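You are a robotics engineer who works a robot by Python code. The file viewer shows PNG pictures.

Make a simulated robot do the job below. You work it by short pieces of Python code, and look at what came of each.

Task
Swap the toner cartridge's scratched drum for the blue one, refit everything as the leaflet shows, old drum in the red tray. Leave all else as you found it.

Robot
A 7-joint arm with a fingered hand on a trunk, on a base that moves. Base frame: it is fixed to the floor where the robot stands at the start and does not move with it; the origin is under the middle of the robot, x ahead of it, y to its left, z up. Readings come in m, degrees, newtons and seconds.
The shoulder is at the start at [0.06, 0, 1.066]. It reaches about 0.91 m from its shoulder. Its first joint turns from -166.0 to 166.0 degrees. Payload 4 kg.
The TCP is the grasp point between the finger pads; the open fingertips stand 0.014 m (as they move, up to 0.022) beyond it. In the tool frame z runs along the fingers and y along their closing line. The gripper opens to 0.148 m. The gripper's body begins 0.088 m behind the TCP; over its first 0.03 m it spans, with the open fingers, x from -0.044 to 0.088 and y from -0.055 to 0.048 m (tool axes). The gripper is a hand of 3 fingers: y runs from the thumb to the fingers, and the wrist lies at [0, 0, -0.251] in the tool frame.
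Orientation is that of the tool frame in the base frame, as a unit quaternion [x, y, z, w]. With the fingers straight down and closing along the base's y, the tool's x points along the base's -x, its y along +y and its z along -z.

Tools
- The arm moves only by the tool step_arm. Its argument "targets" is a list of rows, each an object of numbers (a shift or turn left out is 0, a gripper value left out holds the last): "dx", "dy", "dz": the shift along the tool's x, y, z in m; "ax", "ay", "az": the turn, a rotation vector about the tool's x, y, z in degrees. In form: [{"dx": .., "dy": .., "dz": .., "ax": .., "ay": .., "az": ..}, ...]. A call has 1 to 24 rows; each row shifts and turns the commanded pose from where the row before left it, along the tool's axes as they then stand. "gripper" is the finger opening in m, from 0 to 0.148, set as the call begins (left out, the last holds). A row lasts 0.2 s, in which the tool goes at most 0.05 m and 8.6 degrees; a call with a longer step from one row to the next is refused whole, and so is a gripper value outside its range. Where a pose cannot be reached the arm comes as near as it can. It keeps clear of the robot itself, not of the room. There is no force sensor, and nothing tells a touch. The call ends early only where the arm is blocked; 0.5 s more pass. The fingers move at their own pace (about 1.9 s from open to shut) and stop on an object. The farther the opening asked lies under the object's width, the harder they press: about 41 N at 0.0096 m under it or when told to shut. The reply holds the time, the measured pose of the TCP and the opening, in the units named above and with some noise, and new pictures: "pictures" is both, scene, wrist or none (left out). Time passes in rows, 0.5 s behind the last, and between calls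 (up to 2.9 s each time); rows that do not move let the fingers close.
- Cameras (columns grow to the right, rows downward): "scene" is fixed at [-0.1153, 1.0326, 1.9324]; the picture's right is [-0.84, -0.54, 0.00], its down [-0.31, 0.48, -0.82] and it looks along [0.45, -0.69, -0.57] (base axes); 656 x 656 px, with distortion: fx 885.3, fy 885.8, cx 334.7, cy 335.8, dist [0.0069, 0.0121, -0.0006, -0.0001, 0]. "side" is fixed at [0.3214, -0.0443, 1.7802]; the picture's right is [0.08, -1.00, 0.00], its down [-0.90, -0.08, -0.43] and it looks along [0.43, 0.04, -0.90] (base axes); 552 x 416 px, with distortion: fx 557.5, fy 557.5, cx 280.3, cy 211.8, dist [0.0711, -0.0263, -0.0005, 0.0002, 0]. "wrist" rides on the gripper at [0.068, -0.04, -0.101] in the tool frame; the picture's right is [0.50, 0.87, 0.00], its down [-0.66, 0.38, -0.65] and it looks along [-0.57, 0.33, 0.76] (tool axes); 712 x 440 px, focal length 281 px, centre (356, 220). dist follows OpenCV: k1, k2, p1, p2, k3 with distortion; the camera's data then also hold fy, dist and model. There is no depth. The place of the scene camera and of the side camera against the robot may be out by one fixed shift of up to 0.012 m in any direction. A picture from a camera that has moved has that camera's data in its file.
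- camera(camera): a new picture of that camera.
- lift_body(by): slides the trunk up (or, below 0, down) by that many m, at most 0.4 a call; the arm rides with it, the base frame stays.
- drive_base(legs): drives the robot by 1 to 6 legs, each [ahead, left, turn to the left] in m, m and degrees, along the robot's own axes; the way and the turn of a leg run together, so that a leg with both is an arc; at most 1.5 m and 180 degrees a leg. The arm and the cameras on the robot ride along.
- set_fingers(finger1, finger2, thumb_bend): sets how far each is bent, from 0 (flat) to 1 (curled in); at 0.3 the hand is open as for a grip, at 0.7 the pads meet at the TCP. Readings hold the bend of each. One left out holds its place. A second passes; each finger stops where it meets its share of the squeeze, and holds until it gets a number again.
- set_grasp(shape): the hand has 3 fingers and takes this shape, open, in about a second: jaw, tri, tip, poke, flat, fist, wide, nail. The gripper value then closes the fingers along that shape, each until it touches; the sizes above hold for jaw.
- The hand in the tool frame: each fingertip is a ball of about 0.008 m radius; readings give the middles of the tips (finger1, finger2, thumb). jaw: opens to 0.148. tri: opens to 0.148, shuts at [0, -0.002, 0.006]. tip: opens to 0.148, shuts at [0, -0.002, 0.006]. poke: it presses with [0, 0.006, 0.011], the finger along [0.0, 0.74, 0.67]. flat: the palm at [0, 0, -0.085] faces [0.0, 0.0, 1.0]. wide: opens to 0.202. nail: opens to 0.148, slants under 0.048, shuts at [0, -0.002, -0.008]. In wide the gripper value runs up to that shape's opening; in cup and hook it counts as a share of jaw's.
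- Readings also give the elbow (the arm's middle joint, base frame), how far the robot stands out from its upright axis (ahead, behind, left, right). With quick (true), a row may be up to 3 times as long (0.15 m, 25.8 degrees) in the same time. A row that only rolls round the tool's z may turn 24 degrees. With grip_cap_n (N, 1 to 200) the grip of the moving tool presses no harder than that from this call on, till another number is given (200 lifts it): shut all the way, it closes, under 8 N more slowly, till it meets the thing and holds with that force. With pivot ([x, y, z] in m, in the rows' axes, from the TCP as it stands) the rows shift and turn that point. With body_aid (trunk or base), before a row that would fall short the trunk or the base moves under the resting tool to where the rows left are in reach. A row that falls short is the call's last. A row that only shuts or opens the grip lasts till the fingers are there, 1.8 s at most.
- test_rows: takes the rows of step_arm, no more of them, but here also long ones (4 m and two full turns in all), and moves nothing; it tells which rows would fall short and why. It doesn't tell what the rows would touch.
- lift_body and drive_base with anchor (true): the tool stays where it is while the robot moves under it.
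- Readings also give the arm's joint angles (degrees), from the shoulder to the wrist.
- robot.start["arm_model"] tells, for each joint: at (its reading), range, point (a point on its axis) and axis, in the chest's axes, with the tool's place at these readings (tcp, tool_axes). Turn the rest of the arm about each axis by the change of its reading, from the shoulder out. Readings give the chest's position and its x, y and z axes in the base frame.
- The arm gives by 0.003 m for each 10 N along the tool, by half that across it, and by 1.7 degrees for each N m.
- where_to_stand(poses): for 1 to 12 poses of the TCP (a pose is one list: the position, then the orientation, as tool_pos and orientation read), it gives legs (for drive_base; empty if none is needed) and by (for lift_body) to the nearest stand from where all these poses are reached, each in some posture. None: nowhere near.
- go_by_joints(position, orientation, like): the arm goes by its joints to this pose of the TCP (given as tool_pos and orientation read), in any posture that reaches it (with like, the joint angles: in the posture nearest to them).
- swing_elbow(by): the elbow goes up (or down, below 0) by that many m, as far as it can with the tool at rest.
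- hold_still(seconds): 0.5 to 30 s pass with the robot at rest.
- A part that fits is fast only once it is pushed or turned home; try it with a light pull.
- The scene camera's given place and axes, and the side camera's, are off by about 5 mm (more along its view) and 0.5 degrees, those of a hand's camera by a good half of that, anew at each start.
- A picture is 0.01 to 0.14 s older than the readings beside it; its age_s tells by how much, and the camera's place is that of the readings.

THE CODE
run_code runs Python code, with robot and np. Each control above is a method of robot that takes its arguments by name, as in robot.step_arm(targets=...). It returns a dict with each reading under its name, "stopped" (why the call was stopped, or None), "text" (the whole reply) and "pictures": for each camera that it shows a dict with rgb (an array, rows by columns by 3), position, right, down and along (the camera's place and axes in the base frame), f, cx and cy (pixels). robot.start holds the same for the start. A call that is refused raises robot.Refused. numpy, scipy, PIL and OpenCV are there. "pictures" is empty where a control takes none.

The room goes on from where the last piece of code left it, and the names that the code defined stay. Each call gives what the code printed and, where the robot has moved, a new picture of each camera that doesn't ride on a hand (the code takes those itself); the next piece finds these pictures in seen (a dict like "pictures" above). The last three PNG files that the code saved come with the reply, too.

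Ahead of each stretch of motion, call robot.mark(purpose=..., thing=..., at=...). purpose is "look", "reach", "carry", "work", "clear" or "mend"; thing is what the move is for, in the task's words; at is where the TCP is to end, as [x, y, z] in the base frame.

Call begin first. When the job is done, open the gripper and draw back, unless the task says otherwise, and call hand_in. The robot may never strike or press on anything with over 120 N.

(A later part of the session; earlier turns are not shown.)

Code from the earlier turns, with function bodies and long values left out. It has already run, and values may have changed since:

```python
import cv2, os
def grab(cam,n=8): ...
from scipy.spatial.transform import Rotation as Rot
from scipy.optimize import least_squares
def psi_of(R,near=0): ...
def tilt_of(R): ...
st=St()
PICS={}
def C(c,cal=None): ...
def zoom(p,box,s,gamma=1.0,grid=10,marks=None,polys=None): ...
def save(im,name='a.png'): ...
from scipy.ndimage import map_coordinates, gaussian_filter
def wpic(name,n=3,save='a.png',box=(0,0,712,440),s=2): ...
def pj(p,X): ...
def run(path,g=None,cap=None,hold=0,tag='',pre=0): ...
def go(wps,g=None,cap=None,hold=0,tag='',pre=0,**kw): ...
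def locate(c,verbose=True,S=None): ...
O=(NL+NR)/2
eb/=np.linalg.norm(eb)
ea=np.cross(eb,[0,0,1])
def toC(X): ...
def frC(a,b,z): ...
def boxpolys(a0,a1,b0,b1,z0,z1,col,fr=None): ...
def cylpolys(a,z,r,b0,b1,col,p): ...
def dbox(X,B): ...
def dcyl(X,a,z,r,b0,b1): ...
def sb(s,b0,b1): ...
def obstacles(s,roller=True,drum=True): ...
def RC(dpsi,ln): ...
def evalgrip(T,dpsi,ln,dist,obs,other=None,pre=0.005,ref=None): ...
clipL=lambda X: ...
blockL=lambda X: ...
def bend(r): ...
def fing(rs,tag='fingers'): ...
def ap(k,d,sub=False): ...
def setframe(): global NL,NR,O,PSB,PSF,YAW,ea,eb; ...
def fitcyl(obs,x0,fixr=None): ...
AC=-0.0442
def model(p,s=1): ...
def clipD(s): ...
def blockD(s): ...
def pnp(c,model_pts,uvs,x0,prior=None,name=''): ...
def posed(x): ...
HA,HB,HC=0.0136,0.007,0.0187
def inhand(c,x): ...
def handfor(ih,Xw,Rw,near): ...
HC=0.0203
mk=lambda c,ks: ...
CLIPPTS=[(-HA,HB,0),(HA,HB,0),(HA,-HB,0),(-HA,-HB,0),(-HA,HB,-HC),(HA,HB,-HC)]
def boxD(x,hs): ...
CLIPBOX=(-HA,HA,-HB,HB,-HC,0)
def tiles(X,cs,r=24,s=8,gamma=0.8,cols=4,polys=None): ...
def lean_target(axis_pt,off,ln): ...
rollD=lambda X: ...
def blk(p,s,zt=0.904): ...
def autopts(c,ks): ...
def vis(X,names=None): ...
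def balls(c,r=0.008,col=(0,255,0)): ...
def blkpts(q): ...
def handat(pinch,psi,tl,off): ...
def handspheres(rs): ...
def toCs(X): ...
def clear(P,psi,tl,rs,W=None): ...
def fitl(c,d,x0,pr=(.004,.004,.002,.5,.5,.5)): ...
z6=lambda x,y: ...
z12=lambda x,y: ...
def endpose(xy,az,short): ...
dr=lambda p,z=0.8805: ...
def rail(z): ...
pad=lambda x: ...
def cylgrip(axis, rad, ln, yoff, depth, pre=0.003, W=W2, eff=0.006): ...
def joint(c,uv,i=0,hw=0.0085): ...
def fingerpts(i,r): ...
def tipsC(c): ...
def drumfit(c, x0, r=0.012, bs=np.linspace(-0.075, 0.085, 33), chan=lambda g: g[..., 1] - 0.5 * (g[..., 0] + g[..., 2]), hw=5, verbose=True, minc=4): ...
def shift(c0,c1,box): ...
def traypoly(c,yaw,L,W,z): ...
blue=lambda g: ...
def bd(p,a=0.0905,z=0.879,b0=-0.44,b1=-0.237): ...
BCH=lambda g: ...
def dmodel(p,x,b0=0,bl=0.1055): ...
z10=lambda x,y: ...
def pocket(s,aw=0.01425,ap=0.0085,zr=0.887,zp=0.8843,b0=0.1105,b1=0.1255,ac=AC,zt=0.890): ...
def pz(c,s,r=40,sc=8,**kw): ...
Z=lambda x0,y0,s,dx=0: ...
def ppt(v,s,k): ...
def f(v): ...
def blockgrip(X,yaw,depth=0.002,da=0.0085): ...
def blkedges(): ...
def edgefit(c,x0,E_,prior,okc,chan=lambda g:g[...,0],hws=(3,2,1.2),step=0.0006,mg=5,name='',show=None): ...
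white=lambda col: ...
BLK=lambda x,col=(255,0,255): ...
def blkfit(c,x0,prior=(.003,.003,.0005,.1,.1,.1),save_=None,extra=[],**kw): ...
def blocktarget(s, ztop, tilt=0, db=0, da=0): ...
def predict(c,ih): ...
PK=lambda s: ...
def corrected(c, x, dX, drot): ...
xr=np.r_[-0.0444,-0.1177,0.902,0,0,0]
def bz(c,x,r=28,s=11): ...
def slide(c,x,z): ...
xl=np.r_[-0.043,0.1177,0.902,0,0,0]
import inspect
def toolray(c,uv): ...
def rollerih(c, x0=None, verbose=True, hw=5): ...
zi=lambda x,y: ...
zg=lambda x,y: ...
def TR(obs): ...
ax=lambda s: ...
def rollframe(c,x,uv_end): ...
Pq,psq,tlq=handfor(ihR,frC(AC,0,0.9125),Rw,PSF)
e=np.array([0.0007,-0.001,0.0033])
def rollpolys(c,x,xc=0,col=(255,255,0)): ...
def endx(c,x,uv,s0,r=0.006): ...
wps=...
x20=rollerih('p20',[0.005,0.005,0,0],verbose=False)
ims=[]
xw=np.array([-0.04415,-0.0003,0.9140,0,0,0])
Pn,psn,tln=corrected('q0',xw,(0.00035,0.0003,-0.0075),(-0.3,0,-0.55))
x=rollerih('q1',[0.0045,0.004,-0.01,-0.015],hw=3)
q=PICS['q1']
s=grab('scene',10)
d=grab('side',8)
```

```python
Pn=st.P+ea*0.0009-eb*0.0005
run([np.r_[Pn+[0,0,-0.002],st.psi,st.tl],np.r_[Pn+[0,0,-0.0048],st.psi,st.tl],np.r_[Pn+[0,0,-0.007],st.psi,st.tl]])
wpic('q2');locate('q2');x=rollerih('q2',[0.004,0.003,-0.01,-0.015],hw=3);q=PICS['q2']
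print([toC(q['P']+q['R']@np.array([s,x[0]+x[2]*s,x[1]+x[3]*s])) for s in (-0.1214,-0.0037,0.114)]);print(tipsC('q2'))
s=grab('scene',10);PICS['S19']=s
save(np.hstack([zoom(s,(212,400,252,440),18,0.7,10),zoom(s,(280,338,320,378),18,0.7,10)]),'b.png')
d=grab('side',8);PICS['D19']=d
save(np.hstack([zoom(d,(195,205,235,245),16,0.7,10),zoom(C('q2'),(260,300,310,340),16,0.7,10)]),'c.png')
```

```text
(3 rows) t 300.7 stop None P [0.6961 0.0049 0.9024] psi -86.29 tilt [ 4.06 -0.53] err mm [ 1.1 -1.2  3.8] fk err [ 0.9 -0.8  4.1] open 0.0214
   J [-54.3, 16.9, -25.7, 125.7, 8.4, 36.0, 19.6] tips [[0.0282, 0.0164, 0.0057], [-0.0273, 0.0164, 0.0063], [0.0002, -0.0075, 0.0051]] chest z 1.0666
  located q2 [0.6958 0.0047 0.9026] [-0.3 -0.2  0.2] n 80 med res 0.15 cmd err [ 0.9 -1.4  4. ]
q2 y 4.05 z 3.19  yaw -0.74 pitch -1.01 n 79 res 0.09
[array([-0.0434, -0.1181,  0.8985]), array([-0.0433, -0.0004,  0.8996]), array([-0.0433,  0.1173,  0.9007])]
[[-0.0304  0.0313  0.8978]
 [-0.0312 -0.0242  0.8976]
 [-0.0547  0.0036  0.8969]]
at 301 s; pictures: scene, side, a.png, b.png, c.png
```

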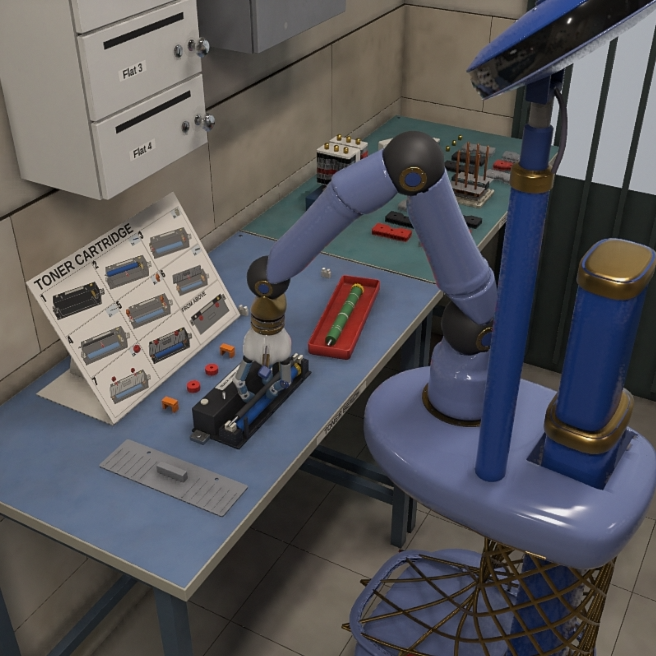

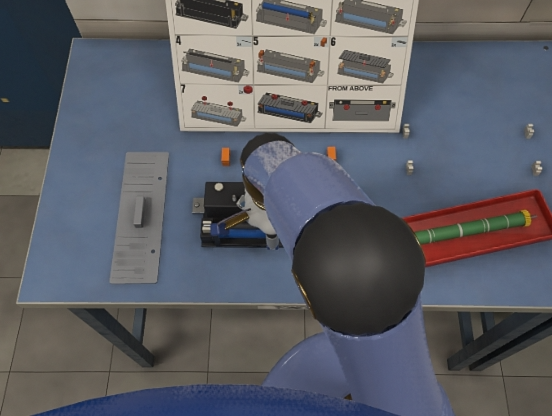

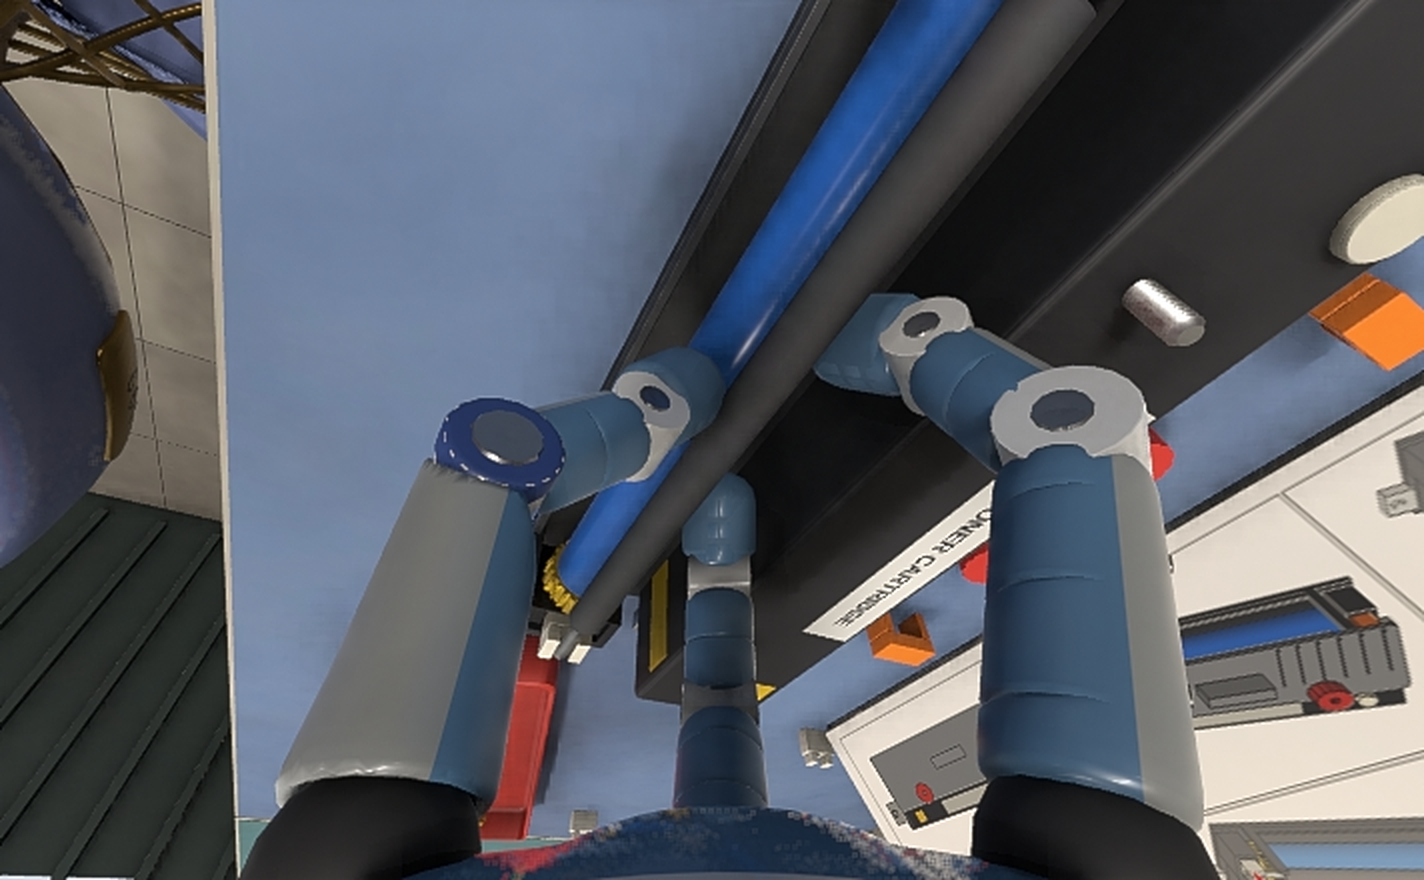

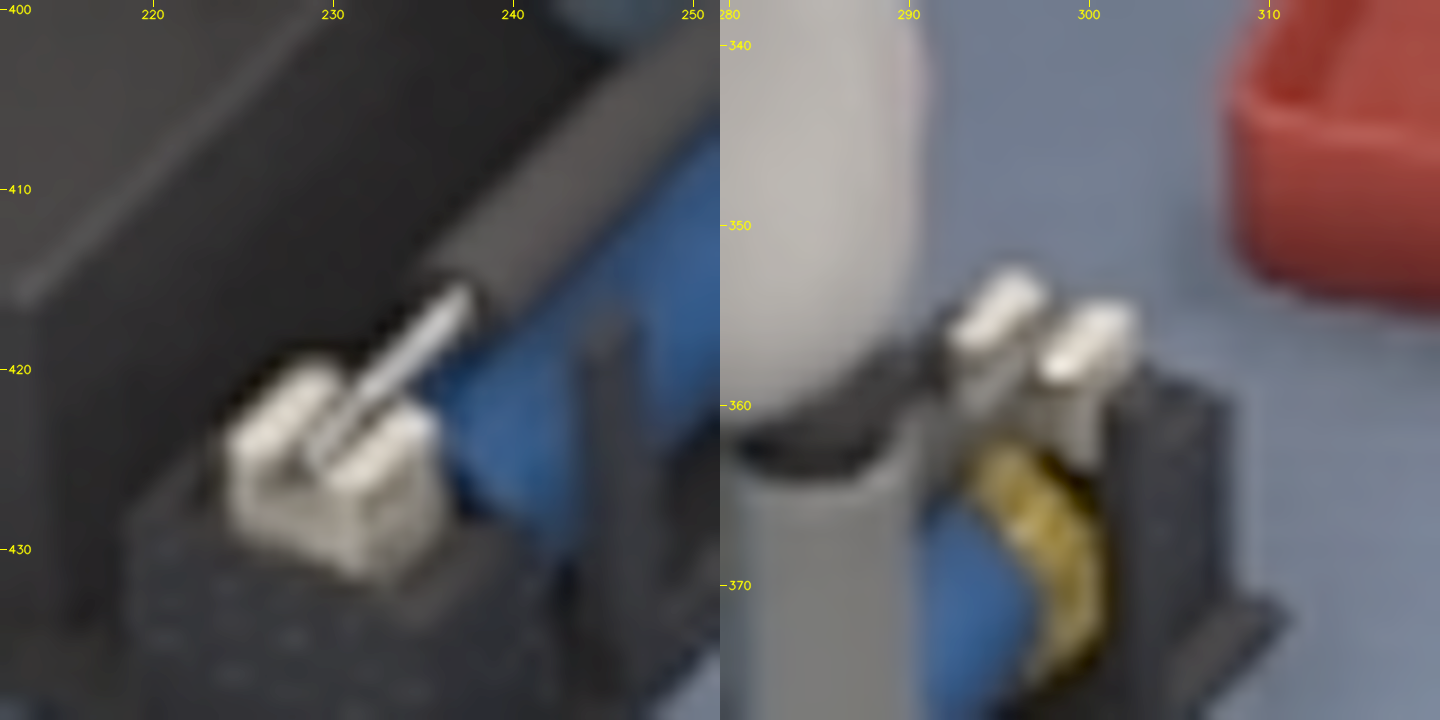

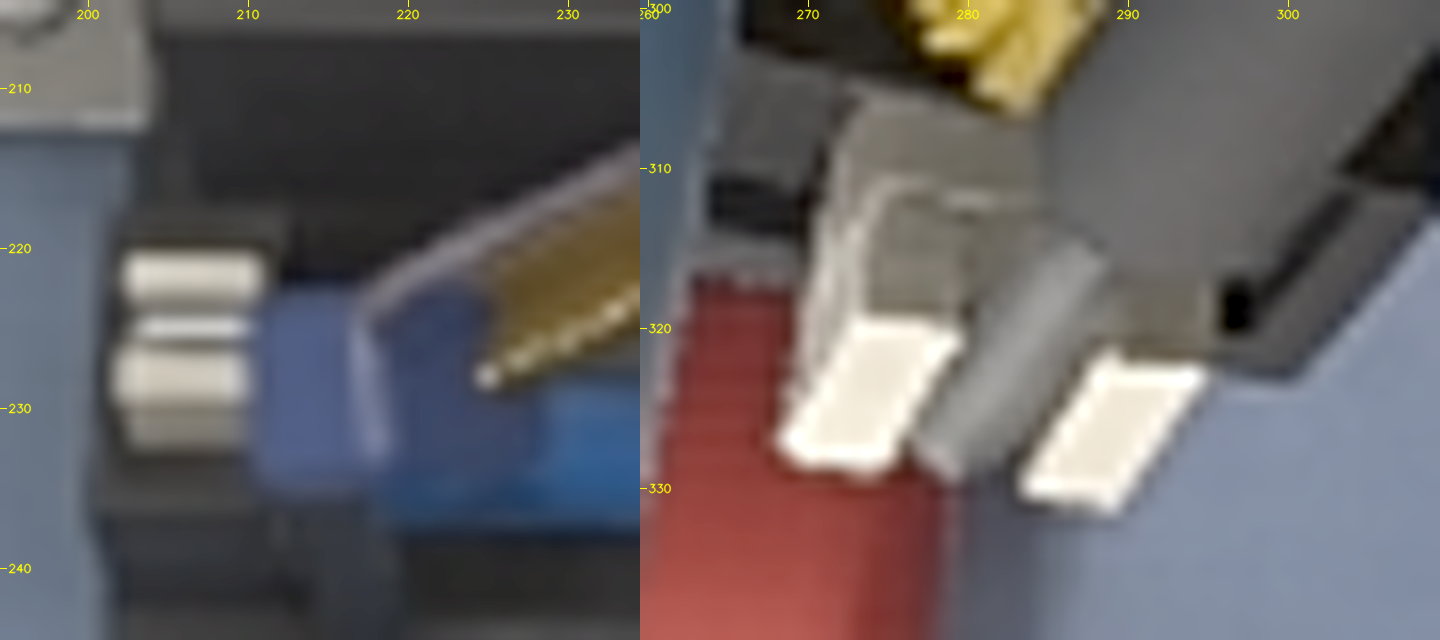

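```python
run([np.r_[st.P+eb*0.0007-ea*0.0003+[0,0,-0.0007],st.psi,st.tl]])
robot.mark(purpose='clear',thing='black roller',at=list(map(float,st.M+[0,0,0.04])))
r=fing([0.0385,0.0385,0.0135])
wpic('q3');locate('q3');x=rollerih('q3',[0.004,0.003,-0.01,-0.015],hw=4);q=PICS['q3']
print([toC(q['P']+q['R']@np.array([s,x[0]+x[2]*s,x[1]+x[3]*s])) for s in (-0.1214,-0.0037,0.114)]);print(tipsC('q3'))
d=grab('side',8);PICS['D20']=d
save(np.hstack([zoom(d,(195,205,235,245),16,0.7,10),zoom(C('q3'),(260,300,310,340),16,0.7,10)]),'c.png')
```

```text
(1 rows) t 301.1 stop None P [0.6959 0.0049 0.9017] psi -86.41 tilt [ 4.02 -0.36] err mm [ 1.2 -1.9  3.8] fk err [ 1.8 -1.1  4.2] open 0.0214
   J [-54.3, 17.0, -25.7, 125.7, 8.5, 35.8, 19.6] tips [[0.0282, 0.0164, 0.0057], [-0.0273, 0.0164, 0.0063], [0.0002, -0.0075, 0.0051]] chest z 1.0667
fingers t 302.4 stop None P [0.6948 0.0049 0.9017] psi -86.17 tilt [ 4.07 -0.38] err mm [ 0.2 -1.9  3.8] fk err [ 0.4 -1.3  3.3] open 0.0337
   J [-54.3, 17.0, -25.6, 125.9, 8.5, 35.7, 19.5] tips [[0.0348, 0.0198, 0.0064], [-0.0349, 0.0205, 0.0071], [0.0001, -0.0139, 0.0054]] chest z 1.0666
   bend [0.52, 0.53, 0.66] r [40.0368 40.4734 13.9   ] asked [38.5 38.5 13.5]
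  located q3 [0.6936 0.0055 0.9018] [-1.2  0.6  0.1] n 85 med res 0.15 cmd err [-1.  -1.3  3.9]
q3 y 5.19 z 3.76  yaw -0.50 pitch -0.87 n 77 res 0.07
[array([-0.0446, -0.1171,  0.8974]), array([-0.0443,  0.0006,  0.8984]), array([-0.044 ,  0.1183,  0.8994])]
[[-0.0291  0.0389  0.8966]
 [-0.0292 -0.0308  0.8964]
 [-0.0632  0.0046  0.8954]]
at 302 s; pictures: scene, side, a.png, c.png
```

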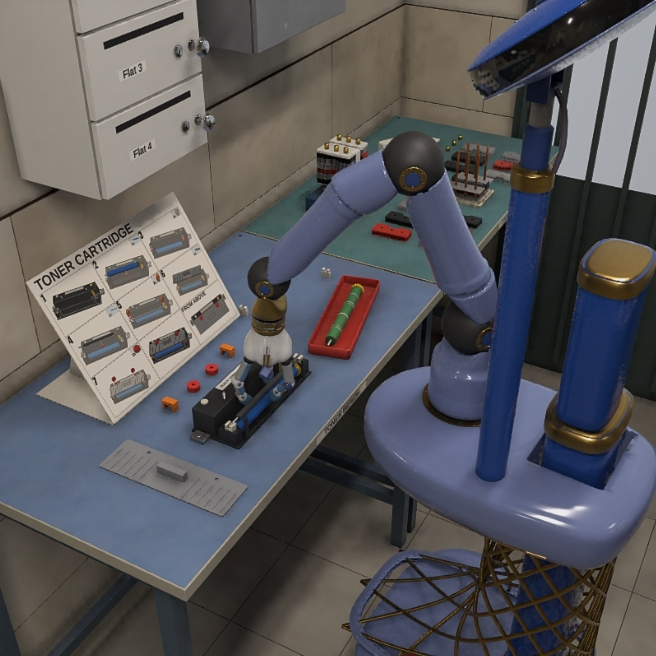

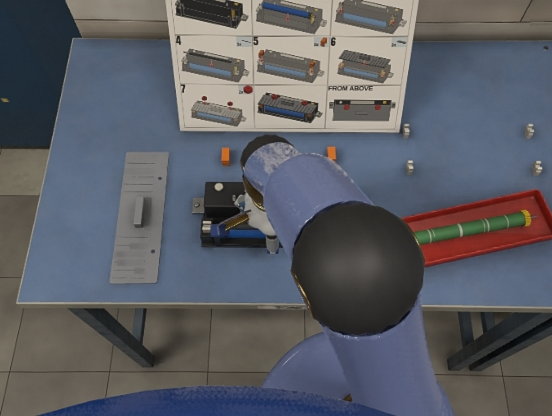

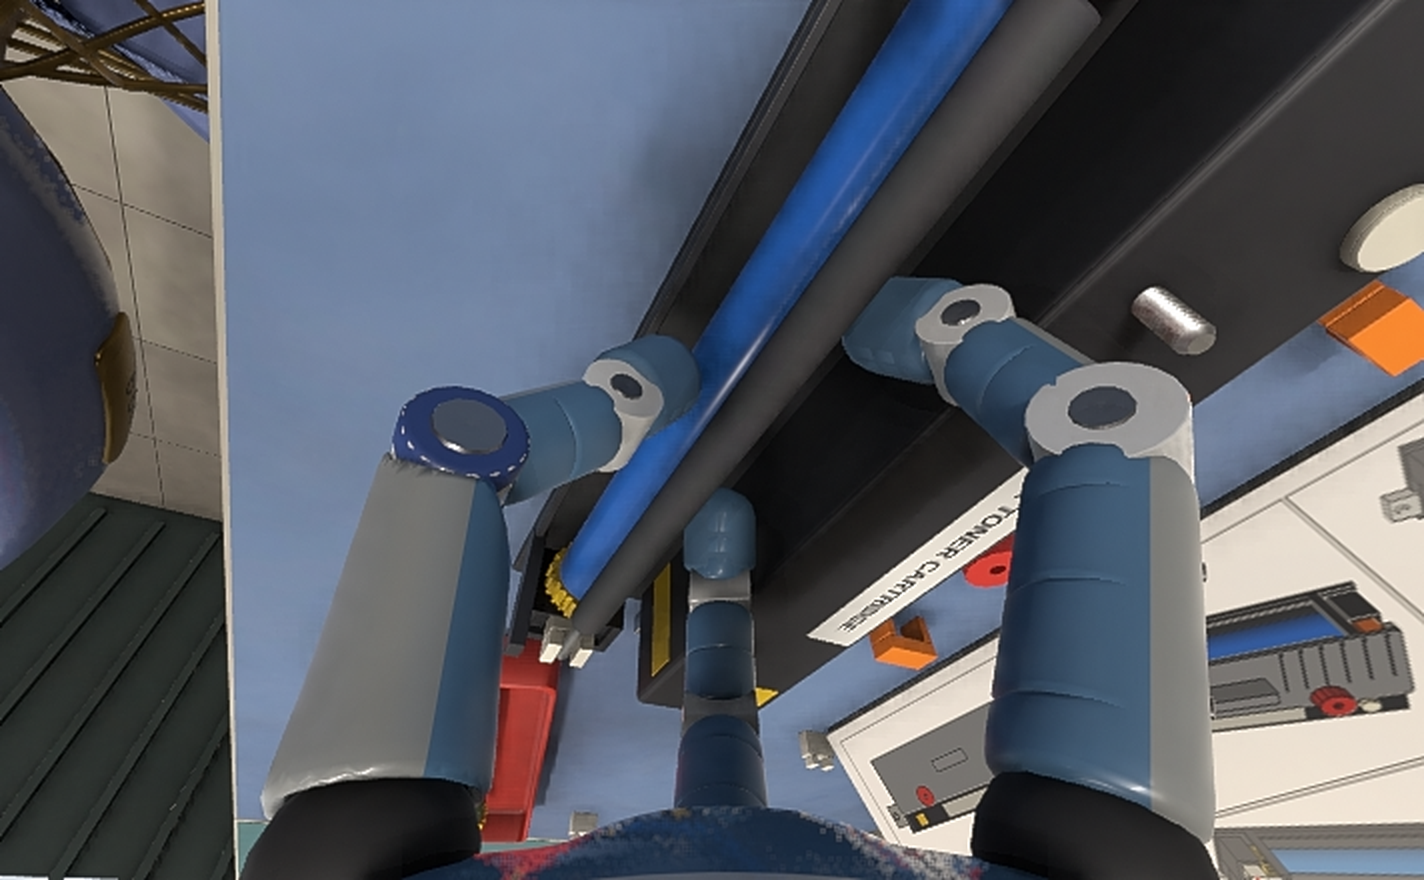

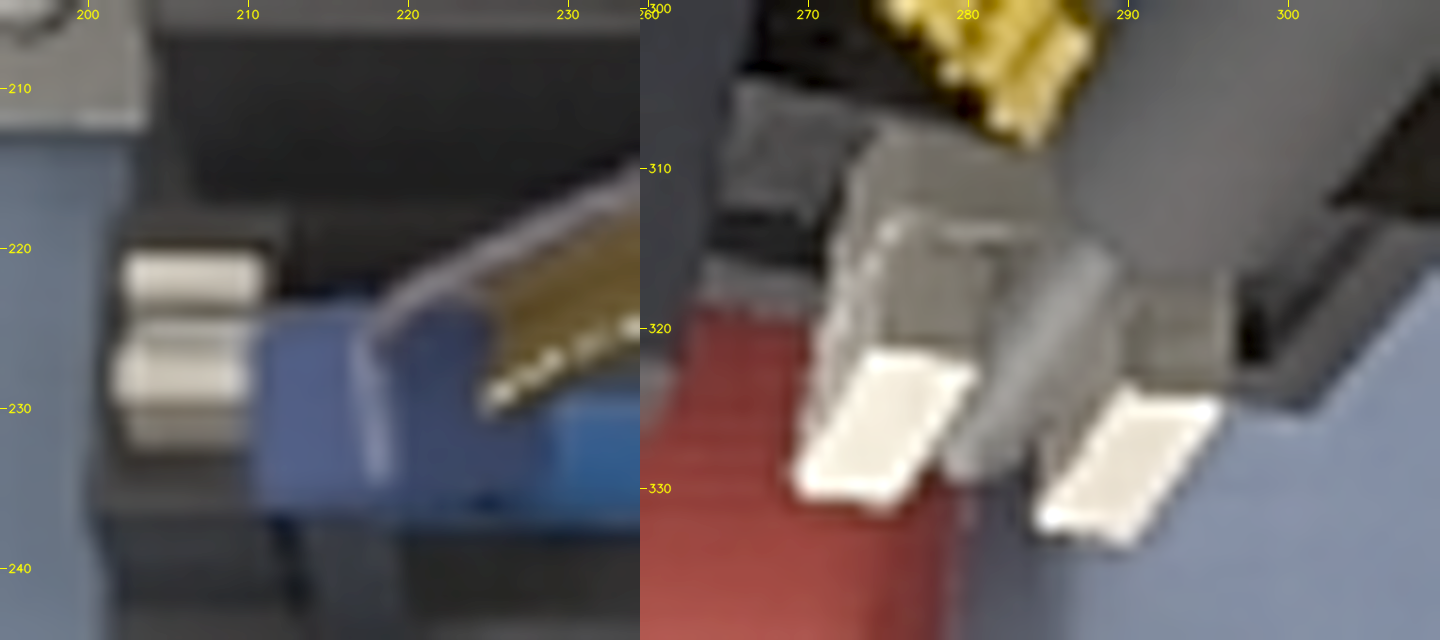

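```python
for c in ('k0','k1','k2','k3','k4','k4b','k5','k6','r0','r1','r2','r3','r4'): 
    q=PICS[c];print(c,(toC(q['P'])*1000).round(1),'psi %.1f'%psi_of(q['R'],-90),tilt_of(q['R']).round(1),(q['tips']*1000).round(1).tolist(),q['opening'])
print(CLIPPTS, HA,HB,HC)
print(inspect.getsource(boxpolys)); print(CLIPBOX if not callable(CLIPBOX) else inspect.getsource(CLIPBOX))
save(np.vstack([np.hstack([zoom(C(c),(270,130,450,290),2.6,0.7,0) for c in cs]) for cs in (('k2','k3','k4'),('k5','k6','r1'),('r2','r3','r4'))]))
```

```text
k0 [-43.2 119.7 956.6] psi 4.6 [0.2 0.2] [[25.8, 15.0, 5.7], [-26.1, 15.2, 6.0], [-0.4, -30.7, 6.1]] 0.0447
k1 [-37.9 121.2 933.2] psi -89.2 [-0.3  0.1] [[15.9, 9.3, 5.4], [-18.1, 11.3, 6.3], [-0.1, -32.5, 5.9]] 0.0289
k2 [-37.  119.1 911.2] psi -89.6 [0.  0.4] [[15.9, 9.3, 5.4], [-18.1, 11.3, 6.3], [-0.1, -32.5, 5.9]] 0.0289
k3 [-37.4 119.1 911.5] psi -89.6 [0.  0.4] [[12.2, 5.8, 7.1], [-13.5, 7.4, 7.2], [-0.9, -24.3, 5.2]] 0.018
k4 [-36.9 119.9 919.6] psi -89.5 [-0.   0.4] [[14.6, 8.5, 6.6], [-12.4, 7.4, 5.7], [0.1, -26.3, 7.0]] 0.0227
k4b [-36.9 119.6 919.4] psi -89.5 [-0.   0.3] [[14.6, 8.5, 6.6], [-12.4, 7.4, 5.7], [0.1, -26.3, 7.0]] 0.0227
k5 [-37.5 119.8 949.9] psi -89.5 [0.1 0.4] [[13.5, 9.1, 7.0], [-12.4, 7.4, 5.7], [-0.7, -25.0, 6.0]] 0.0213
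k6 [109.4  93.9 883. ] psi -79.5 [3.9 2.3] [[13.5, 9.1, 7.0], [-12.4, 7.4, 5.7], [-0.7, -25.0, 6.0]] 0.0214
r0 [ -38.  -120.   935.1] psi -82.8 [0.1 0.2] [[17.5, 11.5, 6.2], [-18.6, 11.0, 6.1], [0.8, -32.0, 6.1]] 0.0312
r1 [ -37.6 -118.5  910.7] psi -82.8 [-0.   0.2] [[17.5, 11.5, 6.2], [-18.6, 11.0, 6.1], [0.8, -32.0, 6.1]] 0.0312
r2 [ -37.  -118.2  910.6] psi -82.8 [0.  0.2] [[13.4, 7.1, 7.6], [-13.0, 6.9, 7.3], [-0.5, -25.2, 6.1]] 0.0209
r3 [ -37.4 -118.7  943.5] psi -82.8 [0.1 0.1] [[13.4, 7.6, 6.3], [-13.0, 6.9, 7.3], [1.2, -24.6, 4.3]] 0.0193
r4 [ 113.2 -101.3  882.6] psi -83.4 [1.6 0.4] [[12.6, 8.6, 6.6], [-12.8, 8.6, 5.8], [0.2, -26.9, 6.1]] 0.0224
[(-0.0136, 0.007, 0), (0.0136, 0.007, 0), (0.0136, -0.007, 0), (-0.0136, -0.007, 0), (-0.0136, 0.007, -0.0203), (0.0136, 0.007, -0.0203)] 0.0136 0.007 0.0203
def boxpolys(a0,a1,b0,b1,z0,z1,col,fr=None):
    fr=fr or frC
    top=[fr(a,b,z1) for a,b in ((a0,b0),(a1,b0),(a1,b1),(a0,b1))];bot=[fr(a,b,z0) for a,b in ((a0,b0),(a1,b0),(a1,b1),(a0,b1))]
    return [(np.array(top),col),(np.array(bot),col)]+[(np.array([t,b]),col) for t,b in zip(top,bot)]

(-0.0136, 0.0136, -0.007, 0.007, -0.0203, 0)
at 302 s; pictures: a.png
```

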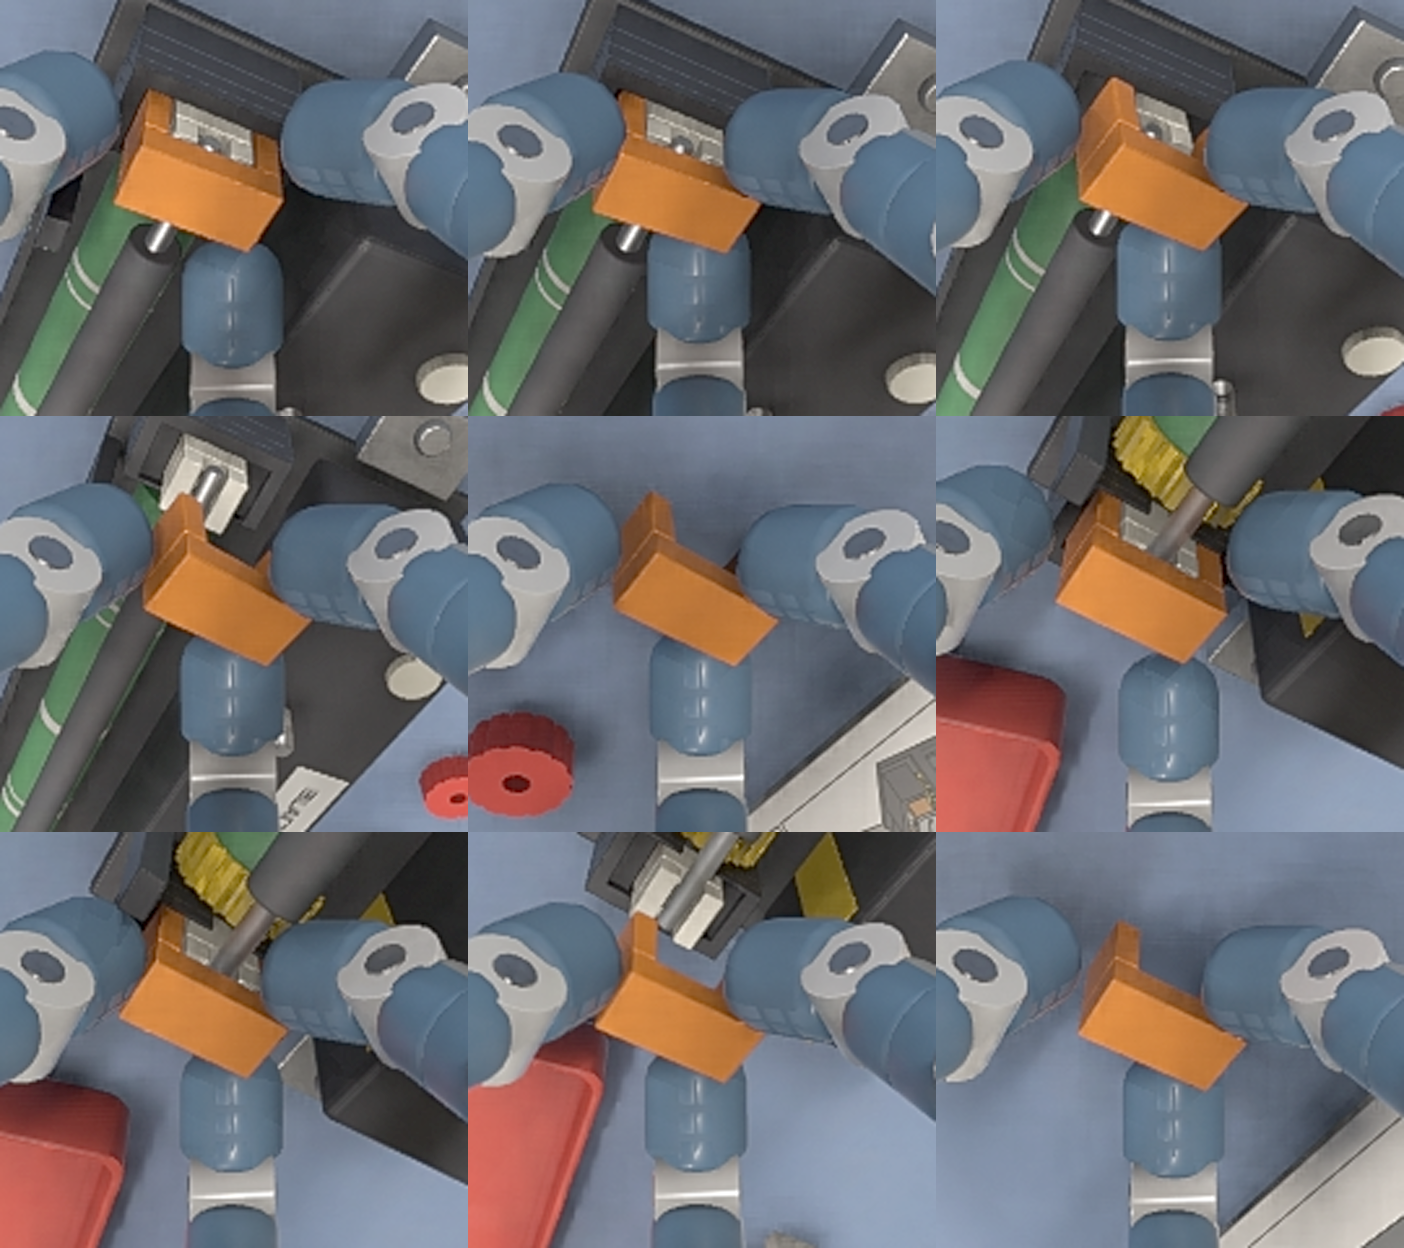

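```python
CR=np.r_[toC(np.array([0.863,-0.088,0.8803])),0,0,0];CL=np.r_[toC(np.array([0.845,0.108,0.8803])),0,0,0]
print(CR,CL)
print([c for c,d in vis(frC(*CR[:3])) if d<0.3]);print([c for c,d in vis(frC(*CL[:3])) if d<0.3])
LT,BT=0.005,0.0068
def clipmesh(LT=None,BT=None,ha=None,hb=None,hc=None):
    LT=LT or globals()['LT'];BT=BT or globals()['BT'];ha=ha or HA;hb=hb or HB;hc=hc or HC
    pr=np.array([(-ha,0),(ha,0),(ha,-hc),(ha-LT,-hc),(ha-LT,-BT),(-ha+LT,-BT),(-ha+LT,-hc),(-ha,-hc)])
    boxes=[(-ha,ha,-hb,hb,-BT,0),(-ha,-ha+LT,-hb,hb,-hc,-BT),(ha-LT,ha,-hb,hb,-hc,-BT)]
    Ed=[];n=len(pr);nf=[]
    for i in range(n):
        d=pr[(i+1)%n]-pr[i];d=d/np.linalg.norm(d);nf.append(np.array([-d[1],0,d[0]]))
    for i in range(n):
        p0,p1=pr[i],pr[(i+1)%n]
        for s in (1,-1): Ed.append((np.array([p0[0],s*hb,p0[1]]),np.array([p1[0],s*hb,p1[1]]),nf[i],np.array([0,s,0.])))
        if i not in (4,5): Ed.append((np.array([p0[0],-hb,p0[1]]),np.array([p0[0],hb,p0[1]]),nf[i],nf[i-1]))
    return Ed,boxes
def clippolys(x,col=(0,255,255)):
    f=posed(x);return [(np.array([f(*a),f(*b)]),col) for a,b,_,_ in clipmesh()[0]]
save(tiles(frC(*CR[:3])-[0,0,0.008],['q3','q0','i2','i6','i10','b2','r4','g1'],r=30,s=6,polys=clippolys(CR)),'a.png')
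save(tiles(frC(*CL[:3])-[0,0,0.008],['q0','q1','j3','j7','b8','f7','k6','h3'],r=40,s=4.5,polys=clippolys(CL)),'b.png')
```

```text
[ 0.1117 -0.1023  0.8803  0.      0.      0.    ] [0.1093 0.0945 0.8803 0.     0.     0.    ]
['w3', 'n1', 'm1', 'm2', 'm3', 'm4', 'm5', 'm6', 'm7', 'k6', 'r0', 'r1', 'r2', 'r3', 'r4', 'o1', 'o2', 'b0', 'b1', 'b2', 'b3', 'b4', 'b5', 'b6', 'g1', 'g2', 'g3', 'g4', 'g5', 'h4', 'h5', 'i0', 'i1', 'i2', 'i3', 'i4', 'i5', 'i6', 'i7', 'i8', 'i9', 'i10', 'i11', 'i12', 'q2']
['w4', 'n2', 'n3', 'm2', 'm4', 'm5', 'm6', 'm7', 'l9', 'c0', 'c1', 'c2', 'k0', 'k1', 'k2', 'k3', 'k4', 'k4b', 'k5', 'k6', 'o0', 'o1', 'o2', 'o3', 'b7', 'b8', 'b9', 'b10', 'b11', 'f0', 'f1', 'f2', 'f3', 'f4', 'f5', 'f6', 'f7', 'g0', 'h3', 'j0', 'j1', 'j2', 'j3', 'j4', 'j5', 'j6', 'j7', 'q0', 'q1', 'q2', 'q3']
at 302 s; pictures: a.png, b.png
```

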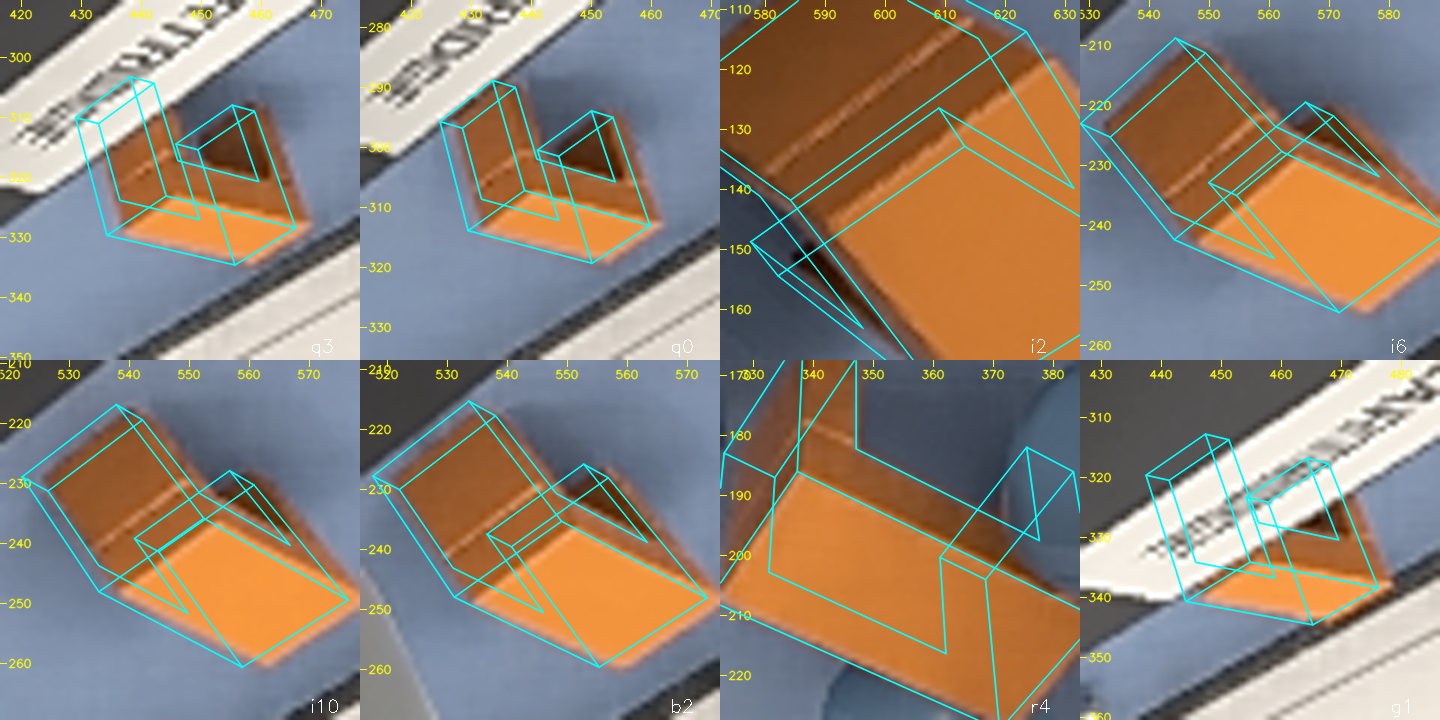

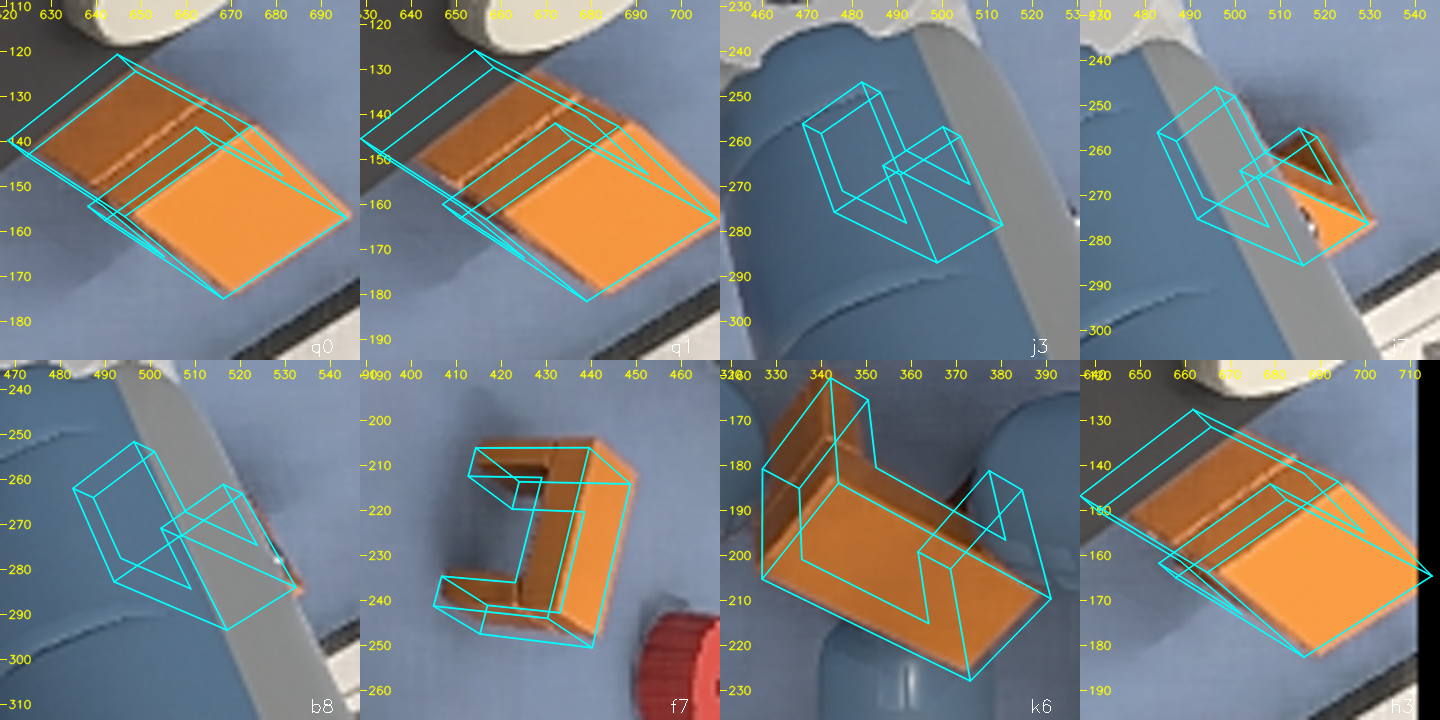

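```python
def raybox(o,X,bx,eps=0.0003):
    lo=np.array(bx[0::2])+eps*0.2;hi=np.array(bx[1::2])-eps*0.2;d=o-X;d/=np.linalg.norm(d,axis=1,keepdims=True);S=X+d*eps
    with np.errstate(divide='ignore',invalid='ignore'): t0=(lo-S)/d;t1=(hi-S)/d
    tn=np.minimum(t0,t1).max(1);tf=np.maximum(t0,t1).min(1);return (tf>np.maximum(tn,0))
def CW(Y): return O+np.outer(Y[:,0],ea)+np.outer(Y[:,1],eb)+np.outer(Y[:,2],[0,0,1])
def clipsamples(dims=None,step=0.0006):
    Ed,boxes=clipmesh(*(dims if dims is not None else ()));E0=clipmesh()[0];X=[];T=[];N1=[];N2=[]
    for (a,b,n1,n2),(a0,b0,_,_) in zip(Ed,E0):
        L=np.linalg.norm(b0-a0)
        for s in np.arange(0.0009,L-0.0008,step)/L: X.append(a+(b-a)*s);T.append((b0-a0)/L);N1.append(n1);N2.append(n2)
    return np.array(X),np.array(T),np.array(N1),np.array(N2),boxes
isor=lambda c:(c[...,0]>1.35*c[...,1])&(c[...,0]>1.9*c[...,2])&(c[...,1]>0.38*c[...,0])&(c[...,0]>35)
def clipmeas(c,x,w,dims=None):
    p=C(c);rgb=PICS[c]['rgb'].astype(np.float32);X,T,N1,N2,boxes=clipsamples(dims);R=Rot.from_rotvec(x[3:]);o=R.inv().apply(toC(p['position'])-x[:3])
    P_=lambda M:pj(p,CW(R.apply(M)+x[:3]));v=o-X;v/=np.linalg.norm(v,axis=1,keepdims=True);f1=(N1*v).sum(1);f2=(N2*v).sum(1)
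    visb=((f1>0)|(f2>0))&~np.any([raybox(o,X,b) for b in boxes],0);sil=(f1>0)!=(f2>0)
    U=P_(X);t=P_(X+T*1e-4)-U;t/=np.linalg.norm(t,axis=1,keepdims=True);n=np.c_[-t[:,1],t[:,0]];n*=np.sign(((P_(X-(N1+N2)*1e-4)-U)*n).sum(1))[:,None]
    oo=np.arange(-w-2,w+2.01,0.1);Z_=(U[:,None]+oo[None,:,None]*n[:,None]).astype(np.float32);V=cv2.remap(rgb,Z_[...,0],Z_[...,1],cv2.INTER_CUBIC);V=gaussian_filter(V,(0,4,0))
    dO=np.gradient(V[...,0]-V[...,2],axis=1)*10;dL=np.abs(np.gradient(V[...,0],axis=1))*10;dv=np.where(sil[:,None],dO,dL);i=20+dv[:,20:-20].argmax(1);k=np.arange(len(i))
    ins=isor(V[k,i+17]);outs=isor(V[k,i-17])
    ok=visb&(i>20)&(i<len(oo)-21)&(dv[k,i]>7)&ins&np.where(sil,~outs,outs&(np.minimum(f1,f2)>0.12))&(U[:,0]>4)&(U[:,0]<707)&(U[:,1]>4)&(U[:,1]<435)
    return ok,U+oo[i][:,None]*n,n,sil
def clipfit(cs,x0,prior=np.r_[[0.004]*3,[0.15]*3],ws=(3,2,1.2),fitdims=False,verbose=True,bias=0.0):
    cs=[cs] if isinstance(cs,str) else cs;x0=np.array(x0,float);x=x0.copy();d0=np.array([LT,BT,HA,HB,HC]);d=d0.copy()
    for w in ws:
        ms=[(C(c),)+clipmeas(c,x,w,d) for c in cs];X0=clipsamples(d)[0]
        def f(y):
            X=clipsamples(y[6:11])[0] if fitdims else X0;W=CW(Rot.from_rotvec(y[3:6]).apply(X)+y[:3])
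            return np.r_[np.concatenate([(((pj(p,W[ok])-M[ok])*n[ok]).sum(1)+bias*sil[ok])/0.5 for p,ok,M,n,sil in ms if ok.any()]),(y[:6]-x0)/prior,(y[6:11]-d0)/0.002 if fitdims else []]
        r=least_squares(f,np.r_[x,d] if fitdims else x,x_scale=([1e-3]*3+[.02]*3+[1e-3]*5)[:11 if fitdims else 6],loss='cauchy');x=r.x[:6]
        if fitdims: d=r.x[6:11]
    sd=np.sqrt(np.diag(np.linalg.inv(r.jac.T@r.jac)))
    if verbose: print(cs,'pos',(x[:3]*1000).round(1),'rot',np.degrees(x[3:]).round(1),'+-',(sd[:3]*1000).round(1),np.degrees(sd[3:6]).round(1),'n',[int(m[1].sum()) for m in ms],'res',np.median(np.abs(r.fun[:-6]*.5)).round(2),(d*1000).round(1) if fitdims else '')
    return x
flat=np.r_[0.004,0.004,0.0004,0.002,0.002,0.15]
CR=clipfit(['q3','q0','i2','i6','i10','b2','i1','b6'],CR+[0.002,0,0,0,0,0],flat,ws=(4,3,2,1.5),fitdims=True)
CL=clipfit(['q0','q1','f7','f6','j7','h3','g0'],CL+[0.001,0,0,0,0,0],flat,ws=(4,3,2,1.5),fitdims=True)
for c in ('k2','r1'): clipfit(c,[AC,0.1177 if c[0]=='k' else -0.1177,0.909,0,0,0],np.r_[0.002,0.002,0.0005,0.01,0.01,0.02],fitdims=True)
```

```text
['q3', 'q0', 'i2', 'i6', 'i10', 'b2', 'i1', 'b6'] pos [ 113.8 -101.3  880.3] rot [-0.3 -1.   1.9] +- [0.1 0.  0. ] [0.1 0.2 0.1] n [256, 299, 124, 252, 243, 248, 186, 203] res 0.3 [ 4.4  6.5 13.3  6.8 20.4]
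['q0', 'q1', 'f7', 'f6', 'j7', 'h3', 'g0'] pos [110.   95.6 880.7] rot [ 0.1 -1.3  1.9] +- [0. 0. 0.] [0.2 0.1 0.1] n [177, 144, 302, 318, 103, 129, 161] res 0.4 [ 4.5  5.6 13.4  6.9 19.2]
['k2'] pos [-43.1 117.5 909. ] rot [-1.   0.3 -0.1] +- [0.2 0.4 0.5] [0.5 0.2 0.2] n [288] res 0.13 [ 4.6  6.4 13.6  6.9 19.7]
['r1'] pos [ -43.7 -118.1  909. ] rot [-0.8  0.   0.2] +- [0.2 0.3 0.5] [0.4 0.2 0.2] n [286] res 0.11 [ 4.6  6.4 13.6  6.8 19.8]
at 302 s; pictures: none, as the robot has not moved
```

```python
LT,BT,HA,HB,HC=0.0046,0.0064,0.0136,0.0069,0.0200
def sdb(X,a0,a1,b0,b1,z0,z1):
    X=np.atleast_2d(X);c=np.array([a0+a1,b0+b1,z0+z1])/2;hh=np.array([a1-a0,b1-b0,z1-z0])/2;q=np.abs(X-c)-hh
    return np.linalg.norm(np.maximum(q,0),axis=1)+np.minimum(q.max(1),0)
def sdcyl(X,a,z,r,hb):
    X=np.atleast_2d(X);q=np.c_[np.hypot(X[:,0]-a,X[:,2]-z)-r,np.abs(X[:,1])-hb];return np.linalg.norm(np.maximum(q,0),axis=1)+np.minimum(q.max(1),0)
AB=lambda X:np.atleast_2d(X)*1.0 if False else np.c_[np.atleast_2d(X)[:,0],np.abs(np.atleast_2d(X)[:,1]),np.atleast_2d(X)[:,2]]
W4={'hop':lambda X:sdb(X,-0.0134,0.035,-0.124,0.124,0.86,0.9115),'post':lambda X:sdb(AB(X),-0.0685,-0.0635,0.098,0.106,0.86,0.911),
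    'roller':lambda X:np.minimum(sdcyl(X,AC,0.8985,0.006,0.096),sdcyl(X,AC,0.8985,0.0023,0.124)),'wall':lambda X:sdb(AB(X),AC-0.0178,AC+0.0178,0.108,0.128,0.86,0.8915),
    'stud':lambda X:sdb(AB(X),-0.003,0.003,0.069,0.075,0.9,0.9255)}
for s,cen in ((-1,np.array([-0.0437,-0.118,0.909])),(1,np.array([-0.0431,0.1175,0.909]))):
  dist=lambda X:sdb(X-cen,-HA,HA,-HB,HB,-HC,0)
  for off,db,dps,ln,dz in ((0.0063,0.0009,4,0,0.001),(0.008,0.0009,4,0,0.001),(0.008,0,0,0,0.001),(0.008,0,0,5,0.0005),(0.009,0,0,6,0.0005),(0.010,0,0,8,0.0005),(0.009,0.001,4,5,0.0005)):
    if s==1 and off<0.009: continue
    evalgrip(cen+[off,s*db,dz],-s*dps,ln,dist,W4,ref=cen,pre=0.004)
```

```text
T [ 6.3 -0.9  1. ] dpsi 4 lean 0 
   f0 r 14.7 (touch 17.5) ball [12.7 12.3 -6. ] hop 0.7 roller 3.4 wall 3.7
   f1 r 13.8 (touch 16.5) ball [ 14.  -12.3  -6. ] wall 3.7
   f2 r 25.4 (touch 27.9) ball [-19.   -2.7  -6. ] wall 3.5
T [ 8.  -0.9  1. ] dpsi 4 lean 0 
   f0 r 14.7 (touch 17.3) ball [14.4 12.3 -6. ] hop -0.8 roller 4.8 wall 3.7
   f1 r 13.4 (touch 16.0) ball [ 15.5 -12.   -6. ] wall 3.7
   f2 r 27.1 (touch 29.6) ball [-19.   -2.8  -6. ] wall 3.5
T [8. 0. 1.] dpsi 0 lean 0 
   f0 r 14.0 (touch 16.6) ball [15.  12.1 -6. ] hop -2.4 wall 3.7
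   f1 r 14.0 (touch 16.6) ball [ 15.  -12.1  -6. ] wall 3.7
   f2 r 27.1 (touch 29.6) ball [-19.1   0.   -6. ] post 2.7 wall 3.5
T [8.  0.  0.5] dpsi 0 lean 5 
   f0 r 13.9 (touch 16.4) ball [15.5 12.  -5.9] hop -1.5 wall 3.8
   f1 r 13.9 (touch 16.4) ball [ 15.5 -12.   -5.9] wall 3.8
   f2 r 27.8 (touch 30.3) ball [-19.1   0.   -8.9] post 2.7 wall 0.6
T [9.  0.  0.5] dpsi 0 lean 6 
   f0 r 13.4 (touch 15.9) ball [16.4 11.6 -5.8] hop -1.9 wall 3.8
   f1 r 13.4 (touch 15.9) ball [ 16.4 -11.6  -5.8] wall 3.8
   f2 r 28.9 (touch 31.5) ball [-19.    0.   -9.5] post 2.7 wall 0.0
T [10.   0.   0.5] dpsi 0 lean 8 
   f0 r 12.7 (touch 15.2) ball [17.3 11.  -5.5] hop -2.3 wall 4.0
   f1 r 12.7 (touch 15.2) ball [ 17.3 -11.   -5.5] wall 4.0
   f2 r 30.3 (touch 32.8) ball [-19.    0.  -10.6] post 2.7 wall -1.1
T [ 9.  -1.   0.5] dpsi 4 lean 5 
   f0 r 14.3 (touch 16.8) ball [15.9 11.9 -5.9] hop -0.8 wall 3.7
   f1 r 12.6 (touch 15.1) ball [ 16.6 -11.4  -5.9] wall 3.7
   f2 r 28.8 (touch 31.4) ball [-19.  -3.  -9.] wall 0.6
T [9.  0.  0.5] dpsi 0 lean 6 
   f0 r 13.4 (touch 15.9) ball [16.4 11.6 -5.8] wall 3.8
   f1 r 13.4 (touch 15.9) ball [ 16.4 -11.6  -5.8] hop -2.5 wall 3.9
   f2 r 28.9 (touch 31.5) ball [-19.    0.   -9.5] post 2.2 wall 0.0
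T [10.   0.   0.5] dpsi 0 lean 8 
   f0 r 12.7 (touch 15.2) ball [17.3 11.  -5.5] hop 4.8 wall 4.0
   f1 r 12.7 (touch 15.2) ball [ 17.3 -11.   -5.5] hop -2.8 wall 4.1
   f2 r 30.3 (touch 32.8) ball [-19.    0.  -10.6] post 2.2 wall -1.1
T [9.  1.  0.5] dpsi -4 lean 5 
   f0 r 12.6 (touch 15.1) ball [16.6 11.4 -5.9] wall 3.7
   f1 r 14.3 (touch 16.8) ball [ 15.9 -11.9  -5.9] hop -1.4 wall 3.8
   f2 r 28.8 (touch 31.4) ball [-19.   3.  -9.] wall 0.5
at 302 s; pictures: none, as the robot has not moved
```

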